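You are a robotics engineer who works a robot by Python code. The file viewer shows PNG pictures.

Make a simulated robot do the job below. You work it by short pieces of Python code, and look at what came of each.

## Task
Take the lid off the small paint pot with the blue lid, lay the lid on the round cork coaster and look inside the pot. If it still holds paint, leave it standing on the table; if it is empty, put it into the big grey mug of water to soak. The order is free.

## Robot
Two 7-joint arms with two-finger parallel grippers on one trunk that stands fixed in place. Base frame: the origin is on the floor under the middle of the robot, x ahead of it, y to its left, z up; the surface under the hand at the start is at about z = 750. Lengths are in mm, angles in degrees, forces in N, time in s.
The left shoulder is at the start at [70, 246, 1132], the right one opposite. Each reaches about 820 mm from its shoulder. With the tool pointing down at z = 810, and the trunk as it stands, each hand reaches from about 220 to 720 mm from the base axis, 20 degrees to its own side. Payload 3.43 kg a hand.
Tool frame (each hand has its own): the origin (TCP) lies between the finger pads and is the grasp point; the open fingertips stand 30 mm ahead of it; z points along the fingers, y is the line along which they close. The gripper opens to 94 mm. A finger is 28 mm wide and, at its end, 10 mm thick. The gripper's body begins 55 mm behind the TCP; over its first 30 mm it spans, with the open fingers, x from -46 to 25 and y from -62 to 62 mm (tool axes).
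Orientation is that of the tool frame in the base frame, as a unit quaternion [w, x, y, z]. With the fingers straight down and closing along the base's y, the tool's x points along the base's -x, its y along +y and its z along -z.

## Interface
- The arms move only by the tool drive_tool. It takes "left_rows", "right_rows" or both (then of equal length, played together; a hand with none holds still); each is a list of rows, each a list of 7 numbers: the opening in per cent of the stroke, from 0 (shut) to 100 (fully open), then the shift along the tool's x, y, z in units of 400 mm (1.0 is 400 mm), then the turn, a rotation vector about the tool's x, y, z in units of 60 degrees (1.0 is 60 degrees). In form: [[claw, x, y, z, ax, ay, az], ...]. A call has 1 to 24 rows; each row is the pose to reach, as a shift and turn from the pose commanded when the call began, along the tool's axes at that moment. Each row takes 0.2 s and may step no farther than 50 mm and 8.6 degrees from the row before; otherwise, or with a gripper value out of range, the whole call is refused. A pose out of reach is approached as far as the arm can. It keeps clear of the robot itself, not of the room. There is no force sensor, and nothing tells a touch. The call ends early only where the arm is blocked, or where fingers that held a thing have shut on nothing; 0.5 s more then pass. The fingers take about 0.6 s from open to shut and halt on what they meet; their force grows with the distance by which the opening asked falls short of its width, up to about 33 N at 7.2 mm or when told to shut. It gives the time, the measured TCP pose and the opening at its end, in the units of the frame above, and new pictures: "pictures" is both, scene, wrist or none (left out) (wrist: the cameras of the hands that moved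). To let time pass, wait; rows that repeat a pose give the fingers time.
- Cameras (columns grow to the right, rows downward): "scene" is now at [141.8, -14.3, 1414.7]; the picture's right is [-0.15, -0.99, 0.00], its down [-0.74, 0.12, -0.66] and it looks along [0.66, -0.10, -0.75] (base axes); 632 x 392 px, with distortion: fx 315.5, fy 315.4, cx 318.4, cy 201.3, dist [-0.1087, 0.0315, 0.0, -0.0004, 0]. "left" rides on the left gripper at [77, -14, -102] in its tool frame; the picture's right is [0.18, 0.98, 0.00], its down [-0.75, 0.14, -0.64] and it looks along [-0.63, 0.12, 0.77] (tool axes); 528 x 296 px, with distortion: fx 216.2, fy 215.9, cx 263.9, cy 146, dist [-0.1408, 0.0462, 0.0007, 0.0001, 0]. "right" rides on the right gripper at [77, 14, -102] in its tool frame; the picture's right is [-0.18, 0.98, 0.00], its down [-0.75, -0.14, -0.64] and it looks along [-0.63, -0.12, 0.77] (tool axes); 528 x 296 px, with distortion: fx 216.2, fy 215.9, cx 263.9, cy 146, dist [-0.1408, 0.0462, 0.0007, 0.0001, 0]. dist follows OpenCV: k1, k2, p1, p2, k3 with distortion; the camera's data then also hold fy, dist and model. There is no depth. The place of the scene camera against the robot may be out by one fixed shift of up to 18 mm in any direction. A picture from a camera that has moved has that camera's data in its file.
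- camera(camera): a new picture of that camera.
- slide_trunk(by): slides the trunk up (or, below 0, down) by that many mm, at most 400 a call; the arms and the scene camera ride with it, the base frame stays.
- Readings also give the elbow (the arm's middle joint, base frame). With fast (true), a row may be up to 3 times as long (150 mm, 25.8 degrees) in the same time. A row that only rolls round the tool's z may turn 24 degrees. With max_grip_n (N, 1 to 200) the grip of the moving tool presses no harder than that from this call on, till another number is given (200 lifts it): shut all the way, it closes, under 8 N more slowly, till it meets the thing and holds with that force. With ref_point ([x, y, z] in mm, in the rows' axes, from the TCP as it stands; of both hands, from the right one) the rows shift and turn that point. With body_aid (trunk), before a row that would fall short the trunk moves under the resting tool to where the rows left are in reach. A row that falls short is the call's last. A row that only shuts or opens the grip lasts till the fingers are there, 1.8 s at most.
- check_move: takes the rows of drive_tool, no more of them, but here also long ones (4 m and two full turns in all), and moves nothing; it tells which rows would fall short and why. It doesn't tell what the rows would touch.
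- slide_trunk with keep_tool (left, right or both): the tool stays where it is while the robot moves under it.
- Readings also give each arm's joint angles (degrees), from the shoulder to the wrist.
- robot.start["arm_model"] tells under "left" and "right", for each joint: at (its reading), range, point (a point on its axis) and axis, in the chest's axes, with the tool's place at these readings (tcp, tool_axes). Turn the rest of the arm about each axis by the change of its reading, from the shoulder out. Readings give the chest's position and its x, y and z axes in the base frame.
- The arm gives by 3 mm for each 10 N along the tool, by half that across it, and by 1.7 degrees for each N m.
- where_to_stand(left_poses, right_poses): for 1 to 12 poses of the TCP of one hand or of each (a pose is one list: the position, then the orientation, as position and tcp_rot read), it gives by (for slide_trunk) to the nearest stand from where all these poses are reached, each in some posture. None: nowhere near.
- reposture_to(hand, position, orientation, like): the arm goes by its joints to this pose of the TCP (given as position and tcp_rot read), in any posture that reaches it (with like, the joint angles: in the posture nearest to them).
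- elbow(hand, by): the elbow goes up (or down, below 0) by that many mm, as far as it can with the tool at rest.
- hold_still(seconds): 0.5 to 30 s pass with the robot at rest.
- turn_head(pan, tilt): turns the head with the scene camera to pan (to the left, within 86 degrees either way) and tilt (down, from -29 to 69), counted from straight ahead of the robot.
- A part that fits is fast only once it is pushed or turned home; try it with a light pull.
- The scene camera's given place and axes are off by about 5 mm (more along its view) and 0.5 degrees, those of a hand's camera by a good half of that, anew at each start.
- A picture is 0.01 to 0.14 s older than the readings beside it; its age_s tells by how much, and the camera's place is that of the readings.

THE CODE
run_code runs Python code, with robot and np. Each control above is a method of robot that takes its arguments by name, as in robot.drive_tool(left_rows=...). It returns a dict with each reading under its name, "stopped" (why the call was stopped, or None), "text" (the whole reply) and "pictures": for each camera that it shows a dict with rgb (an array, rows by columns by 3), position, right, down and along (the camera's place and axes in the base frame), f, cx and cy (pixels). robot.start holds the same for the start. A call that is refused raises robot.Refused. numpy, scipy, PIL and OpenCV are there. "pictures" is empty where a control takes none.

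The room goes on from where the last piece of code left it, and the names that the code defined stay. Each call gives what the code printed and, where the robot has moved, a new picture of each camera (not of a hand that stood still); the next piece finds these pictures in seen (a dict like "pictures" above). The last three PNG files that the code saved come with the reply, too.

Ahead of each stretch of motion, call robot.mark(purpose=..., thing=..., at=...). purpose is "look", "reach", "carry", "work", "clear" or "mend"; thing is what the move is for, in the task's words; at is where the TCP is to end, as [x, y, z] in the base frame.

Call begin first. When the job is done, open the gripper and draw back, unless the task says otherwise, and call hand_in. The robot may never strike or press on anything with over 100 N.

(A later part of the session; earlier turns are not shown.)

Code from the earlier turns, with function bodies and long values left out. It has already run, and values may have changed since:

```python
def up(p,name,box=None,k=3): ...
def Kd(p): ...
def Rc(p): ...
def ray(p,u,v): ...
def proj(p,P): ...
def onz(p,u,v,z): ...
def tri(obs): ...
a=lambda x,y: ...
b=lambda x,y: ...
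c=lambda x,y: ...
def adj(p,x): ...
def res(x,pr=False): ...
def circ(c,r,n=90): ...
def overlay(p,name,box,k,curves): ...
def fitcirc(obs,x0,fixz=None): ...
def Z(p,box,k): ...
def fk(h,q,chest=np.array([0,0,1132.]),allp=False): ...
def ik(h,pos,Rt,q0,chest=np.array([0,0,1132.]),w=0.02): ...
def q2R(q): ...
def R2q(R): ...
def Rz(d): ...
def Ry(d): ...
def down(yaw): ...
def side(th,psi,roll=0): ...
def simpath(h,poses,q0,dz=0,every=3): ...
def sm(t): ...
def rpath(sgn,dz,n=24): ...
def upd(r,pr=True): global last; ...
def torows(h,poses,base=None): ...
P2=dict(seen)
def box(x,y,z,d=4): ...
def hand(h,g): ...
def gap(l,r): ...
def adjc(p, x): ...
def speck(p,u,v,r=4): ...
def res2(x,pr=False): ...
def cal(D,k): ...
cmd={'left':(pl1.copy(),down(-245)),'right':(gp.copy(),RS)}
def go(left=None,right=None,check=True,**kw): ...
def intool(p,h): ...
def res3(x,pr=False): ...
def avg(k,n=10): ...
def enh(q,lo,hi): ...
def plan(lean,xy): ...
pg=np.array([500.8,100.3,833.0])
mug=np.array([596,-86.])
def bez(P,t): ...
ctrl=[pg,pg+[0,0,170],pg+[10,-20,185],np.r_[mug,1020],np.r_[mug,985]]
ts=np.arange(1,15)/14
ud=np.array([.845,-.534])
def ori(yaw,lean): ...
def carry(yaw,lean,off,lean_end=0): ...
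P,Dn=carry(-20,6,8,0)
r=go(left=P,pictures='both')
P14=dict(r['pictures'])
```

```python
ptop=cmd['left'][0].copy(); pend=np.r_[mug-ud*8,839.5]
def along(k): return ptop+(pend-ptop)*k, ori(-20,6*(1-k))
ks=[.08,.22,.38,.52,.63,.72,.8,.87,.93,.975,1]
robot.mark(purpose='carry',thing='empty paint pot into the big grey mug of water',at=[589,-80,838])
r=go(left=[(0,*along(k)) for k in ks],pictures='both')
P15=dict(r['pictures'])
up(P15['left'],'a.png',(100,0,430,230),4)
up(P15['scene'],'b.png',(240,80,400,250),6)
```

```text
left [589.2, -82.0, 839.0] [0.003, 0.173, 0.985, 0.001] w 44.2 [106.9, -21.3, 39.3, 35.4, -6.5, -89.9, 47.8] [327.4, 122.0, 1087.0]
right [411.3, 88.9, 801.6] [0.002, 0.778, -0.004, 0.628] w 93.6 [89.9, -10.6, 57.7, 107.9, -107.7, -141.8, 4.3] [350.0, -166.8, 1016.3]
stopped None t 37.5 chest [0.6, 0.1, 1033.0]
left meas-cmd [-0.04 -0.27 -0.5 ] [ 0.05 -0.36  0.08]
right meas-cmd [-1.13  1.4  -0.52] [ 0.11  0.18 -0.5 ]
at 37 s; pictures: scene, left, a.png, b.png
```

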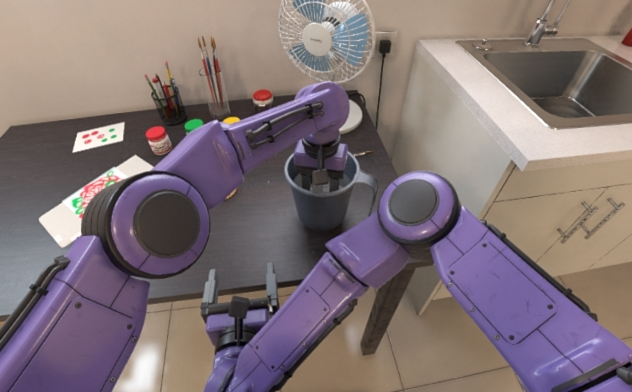

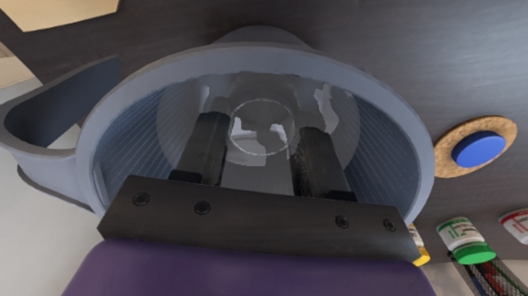

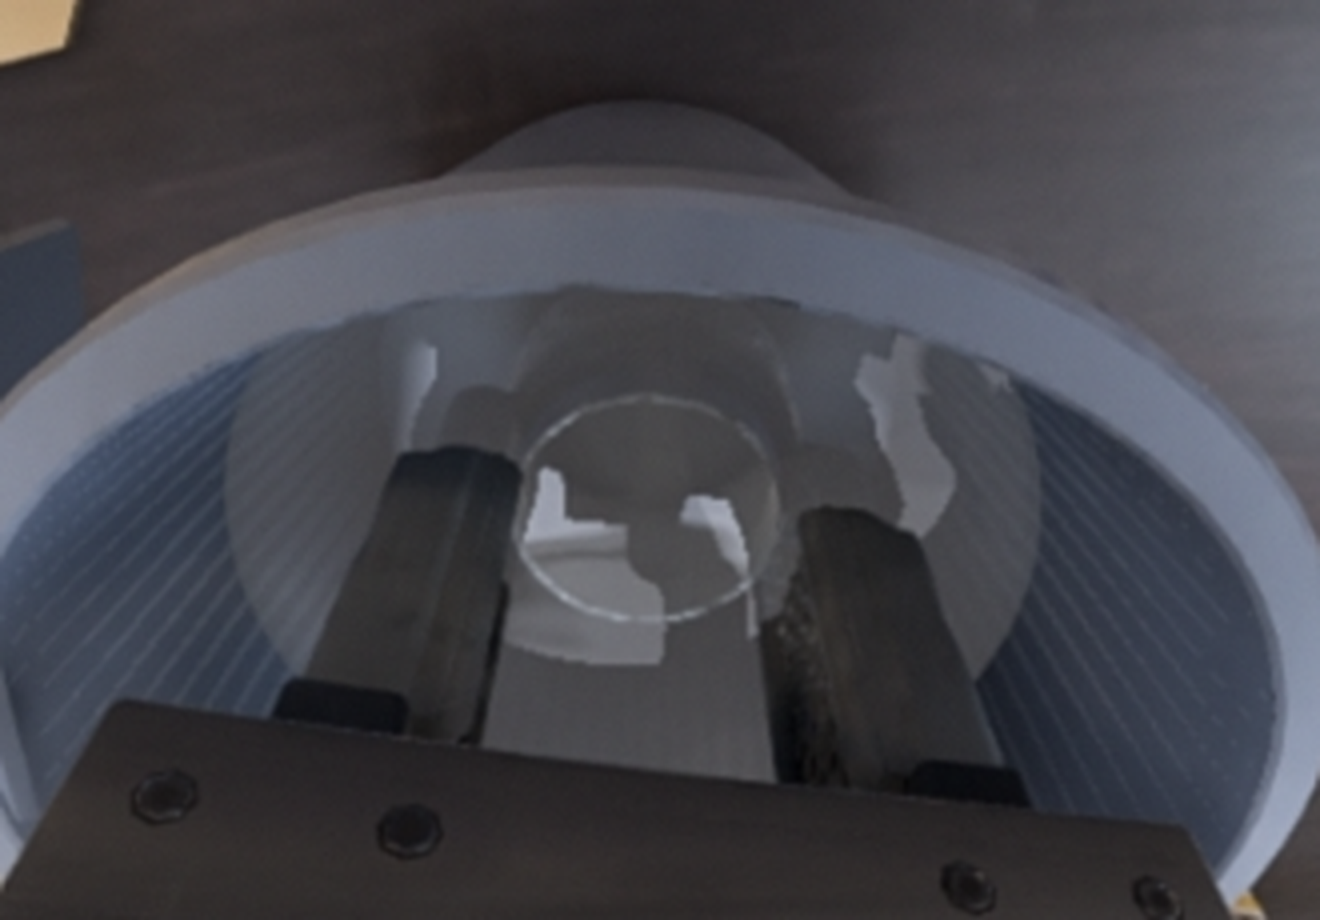

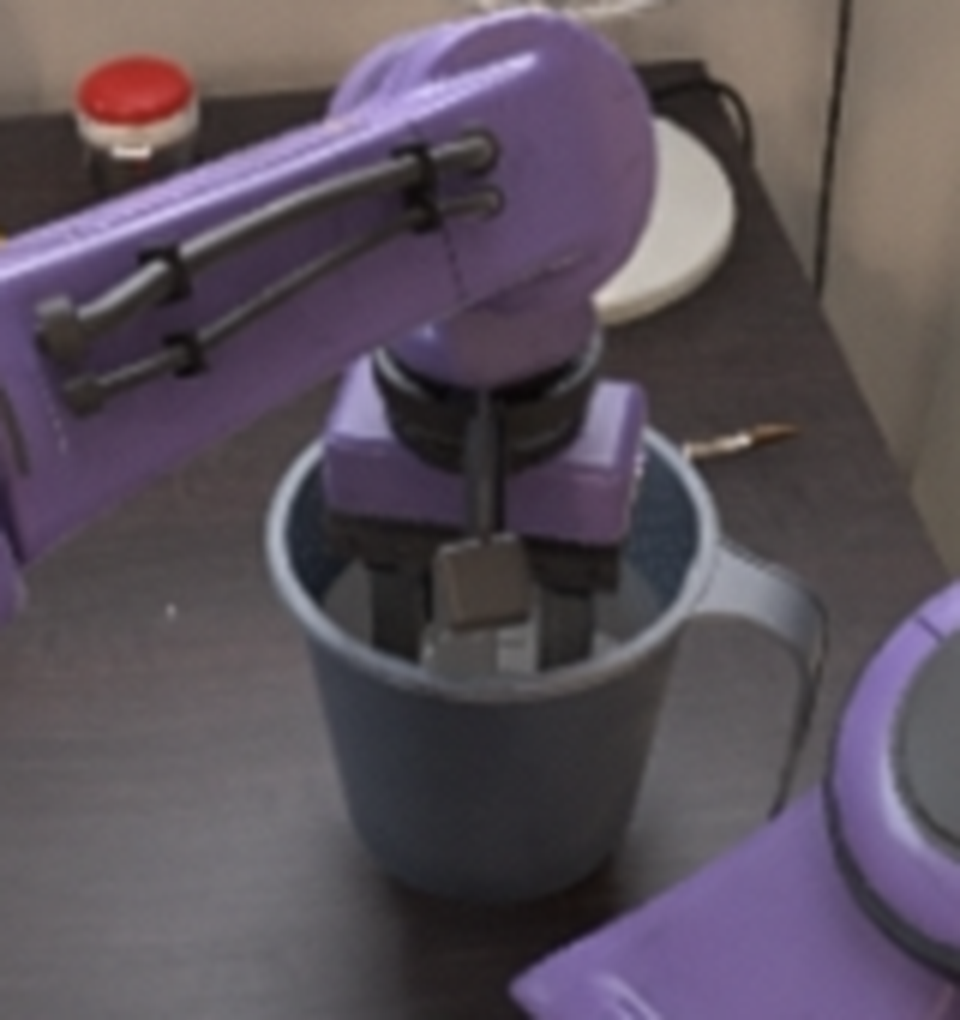

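```python
upd(robot.hold_still(seconds=1.0),False)
q=robot.camera(camera='left')['pictures']['left']; up(q,'a.png',(140,40,390,210),5)
robot.mark(purpose='clear',thing='empty paint pot',at=[589,-82,839])
r=go(left=[(55,*along(1))],pictures='wrist')
up(r['pictures']['left'],'b.png',(140,40,390,210),5)
```

```text
left [589.5, -82.1, 838.8] [-0.001, 0.173, 0.985, 0.001] w 51.3 [106.0, -21.7, 39.4, 33.7, -6.0, -91.3, 47.9] [327.3, 123.6, 1087.6]
right [411.4, 89.0, 801.6] [0.002, 0.778, -0.004, 0.628] w 93.6 [89.9, -10.6, 57.7, 107.9, -107.7, -141.8, 4.3] [350.0, -166.8, 1016.3]
stopped None t 39.0 chest [0.6, 0.2, 1033.0]
left meas-cmd [ 0.26 -0.37 -0.7 ] [0.13 0.09 0.08]
right meas-cmd [-1.03  1.5  -0.52] [ 0.11  0.18 -0.5 ]
at 39 s; pictures: scene, left, a.png, b.png
```

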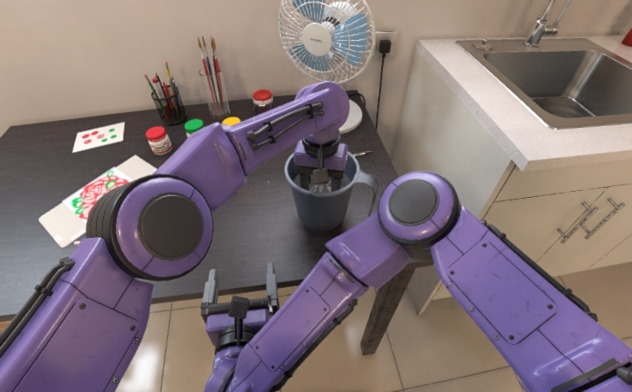

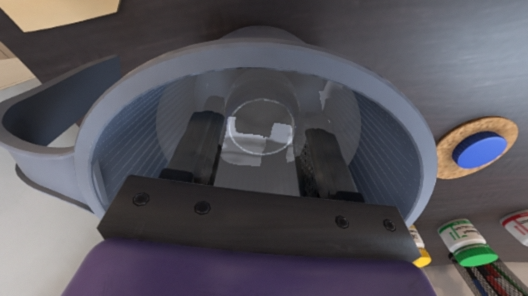

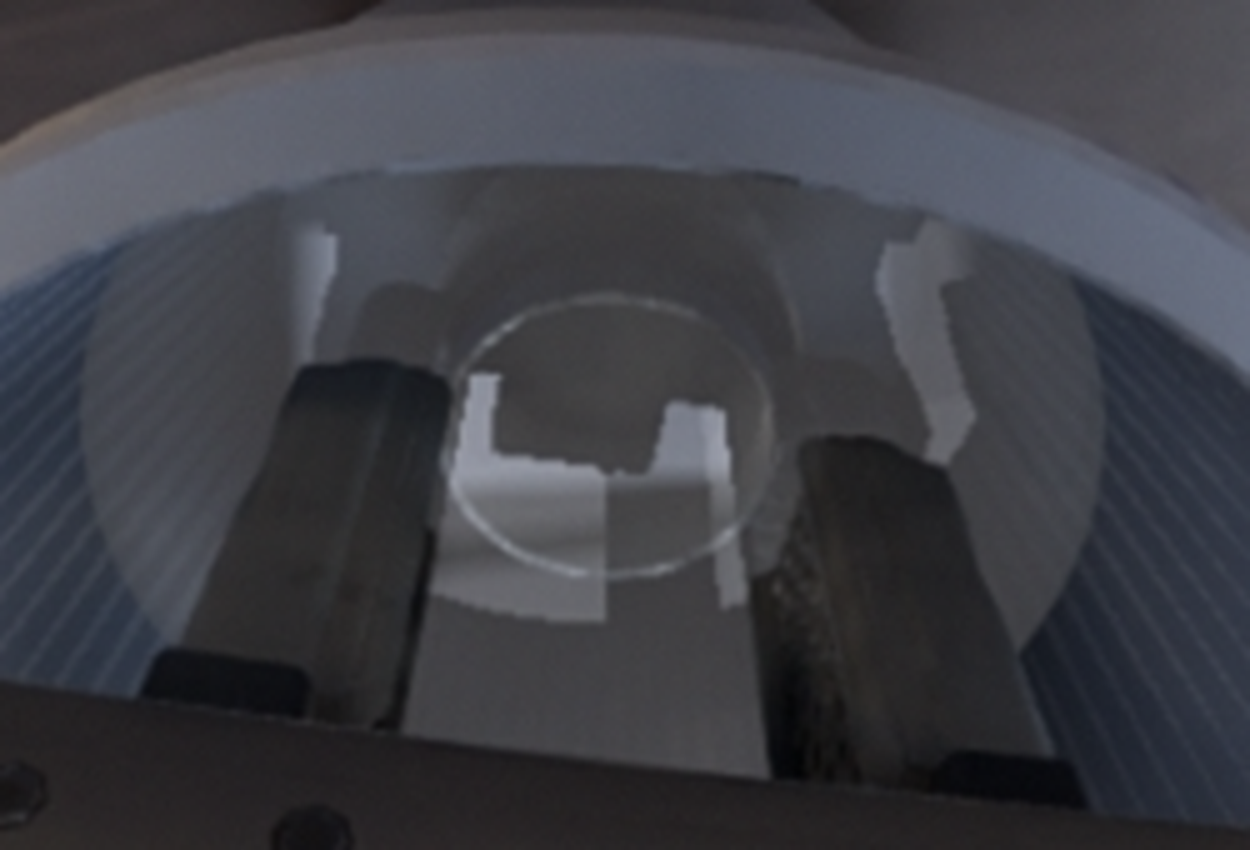

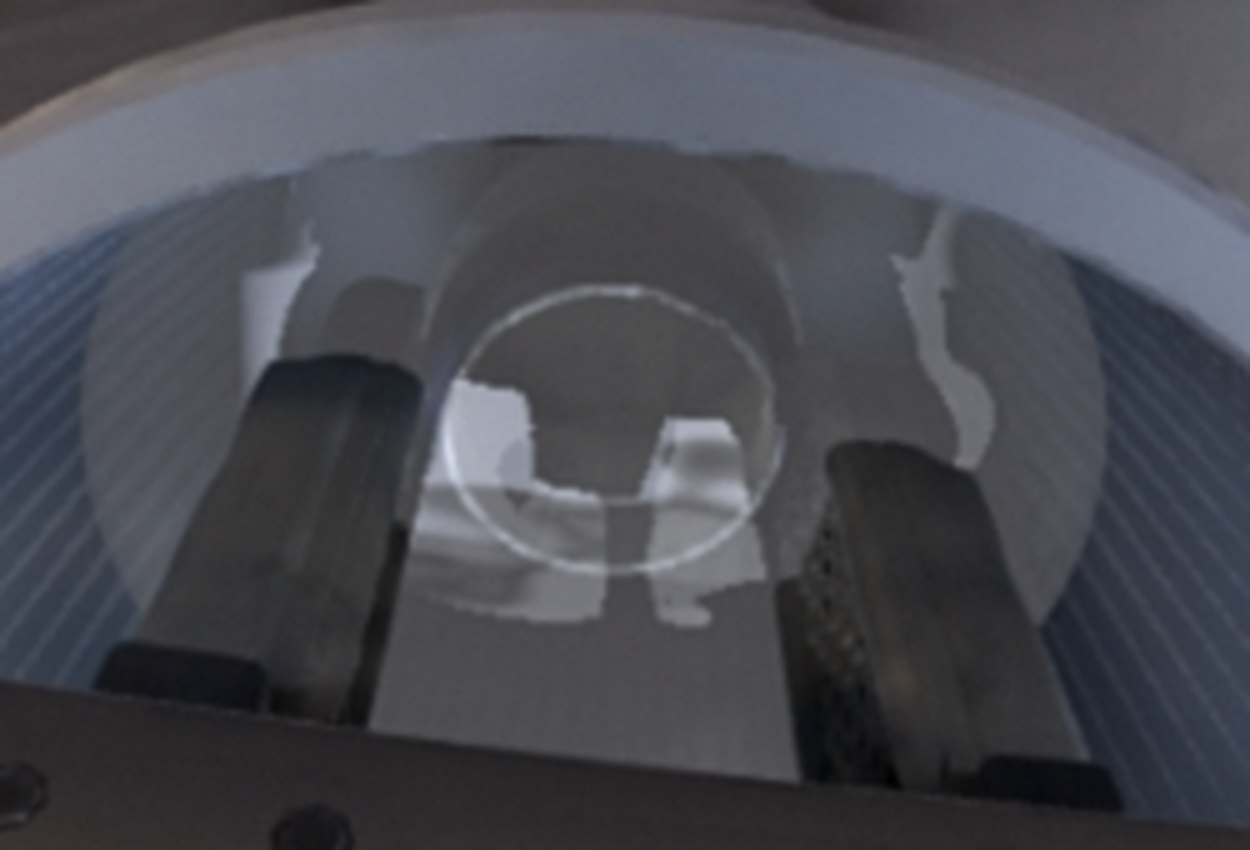

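```python
LP=[(g_,*along(k)) for g_,k in[(62,.96),(66,.87),(66,.75),(66,.6),(66,.4),(66,.2),(66,.02)]]
LP+=[(66,ptop+[-7,5,18],ori(-20,6)),(66,ptop+[-14,10,28],ori(-20,6))]
robot.mark(purpose='clear',thing='empty paint pot',at=[float(v) for v in LP[-1][1]])
r=go(left=LP,pictures='both')
P16=dict(r['pictures'])
up(P16['left'],'a.png',(130,0,480,200),4)
up(P16['scene'],'b.png',(150,70,440,280),4)
up(P2['scene'],'c.png',(150,70,440,280),4)
```

```text
left [570.2, -66.6, 1006.9] [0.049, 0.173, 0.983, -0.019] w 62.3 [129.2, -12.4, 47.3, 48.9, -0.7, -96.3, 52.6] [297.6, 163.9, 1191.5]
right [411.3, 89.0, 801.6] [0.002, 0.778, -0.004, 0.628] w 93.6 [89.9, -10.6, 57.8, 107.9, -107.7, -141.8, 4.3] [350.0, -166.8, 1016.3]
stopped None t 41.5 chest [0.6, 0.3, 1032.8]
left meas-cmd [ 0.75  1.47 -1.1 ] [ 0.06 -0.07  0.04]
right meas-cmd [-1.13  1.5  -0.52] [ 0.11  0.18 -0.5 ]
at 41 s; pictures: scene, left, a.png, b.png, c.png
```

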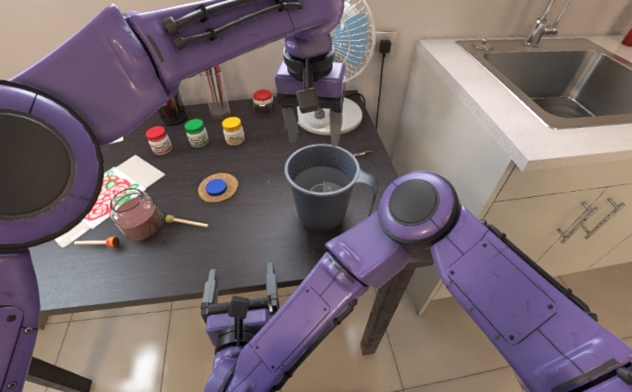

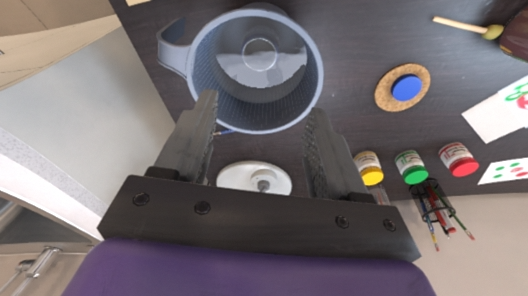

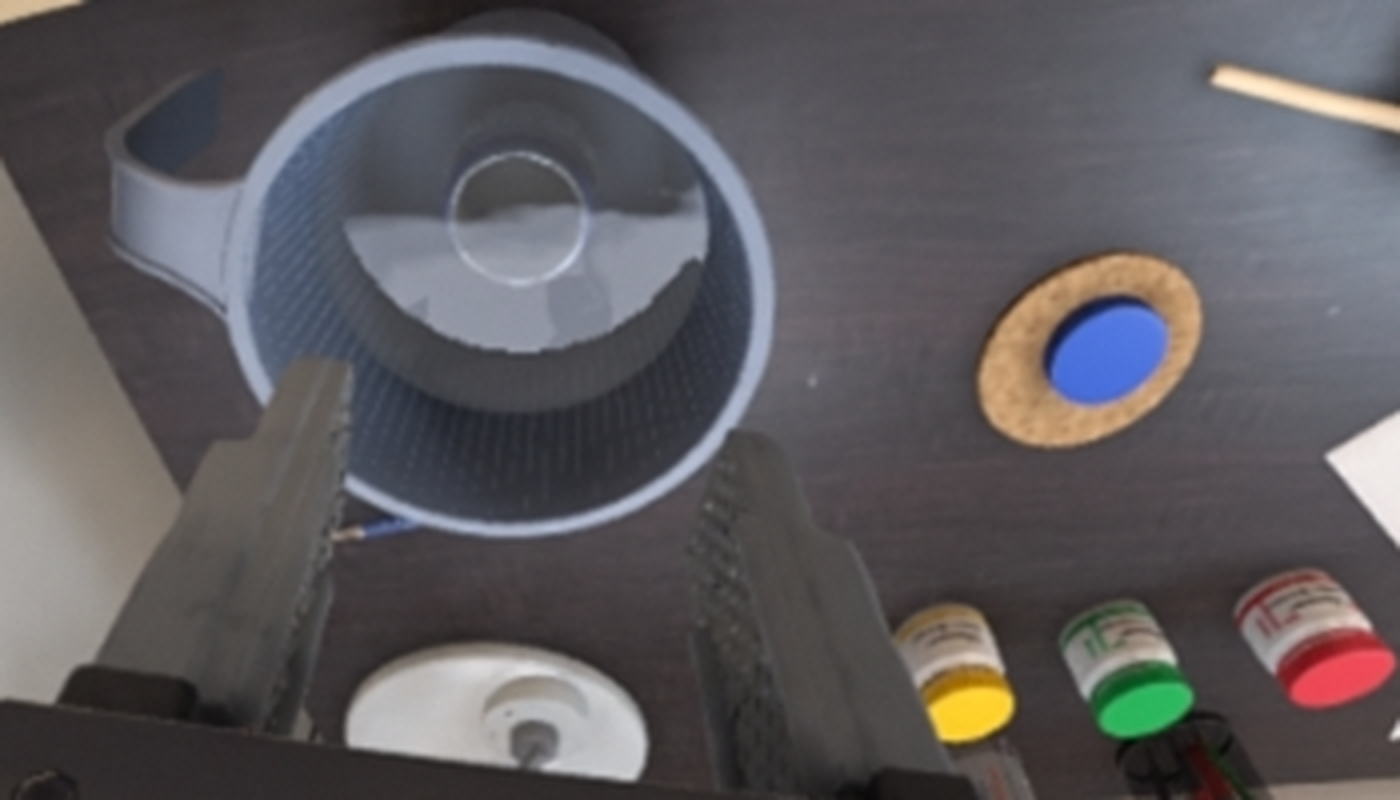

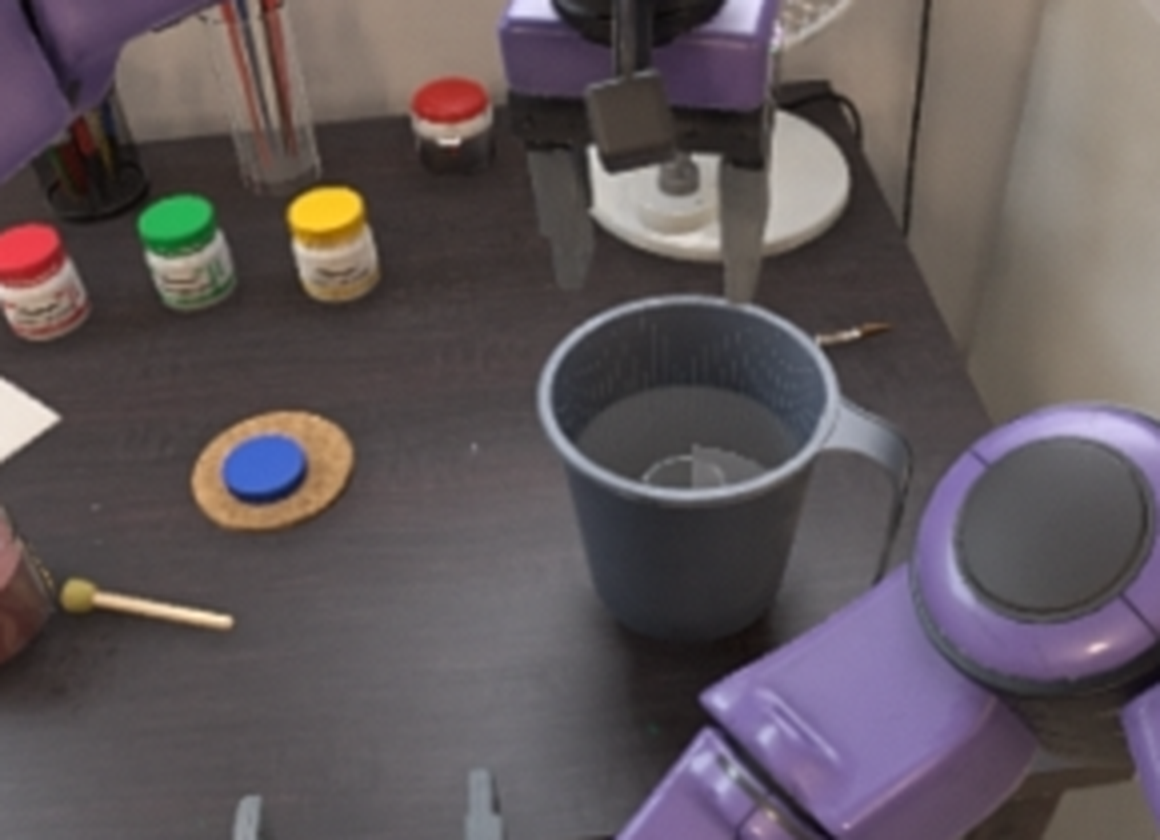

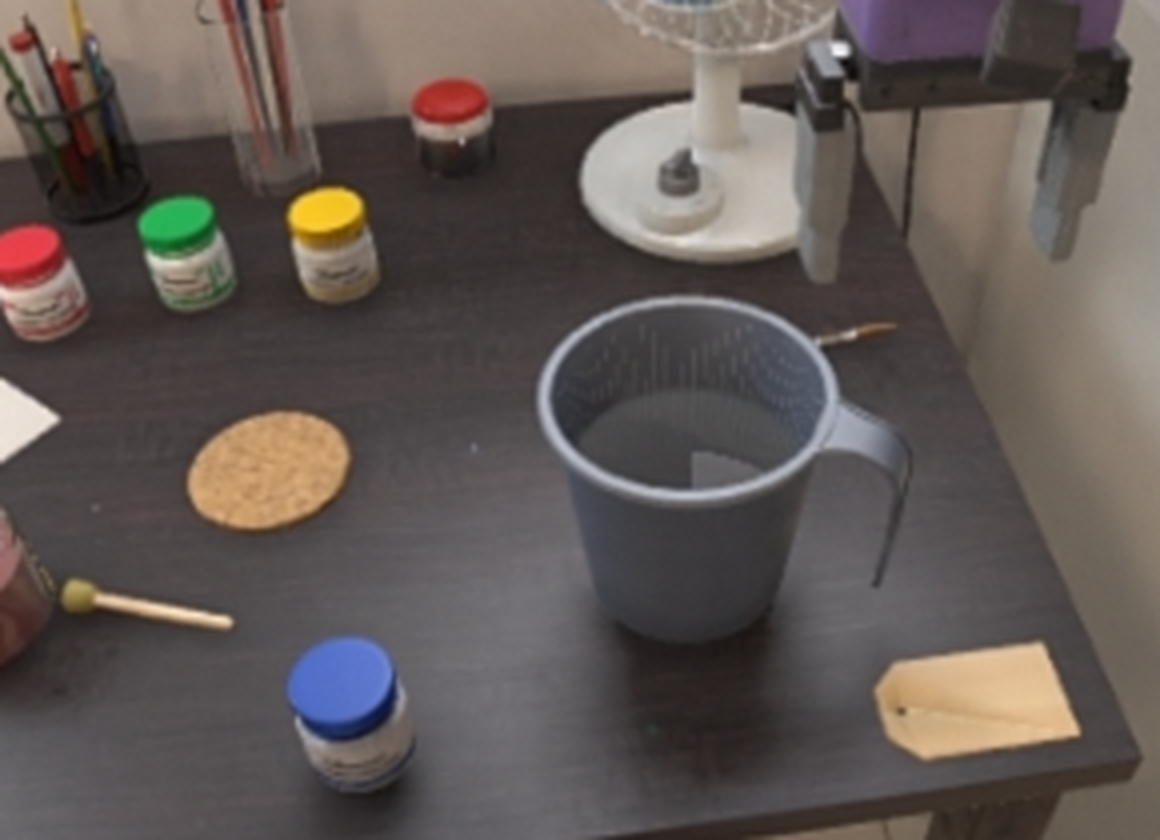

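Request:
hand_in()

```text
Handed in.
```

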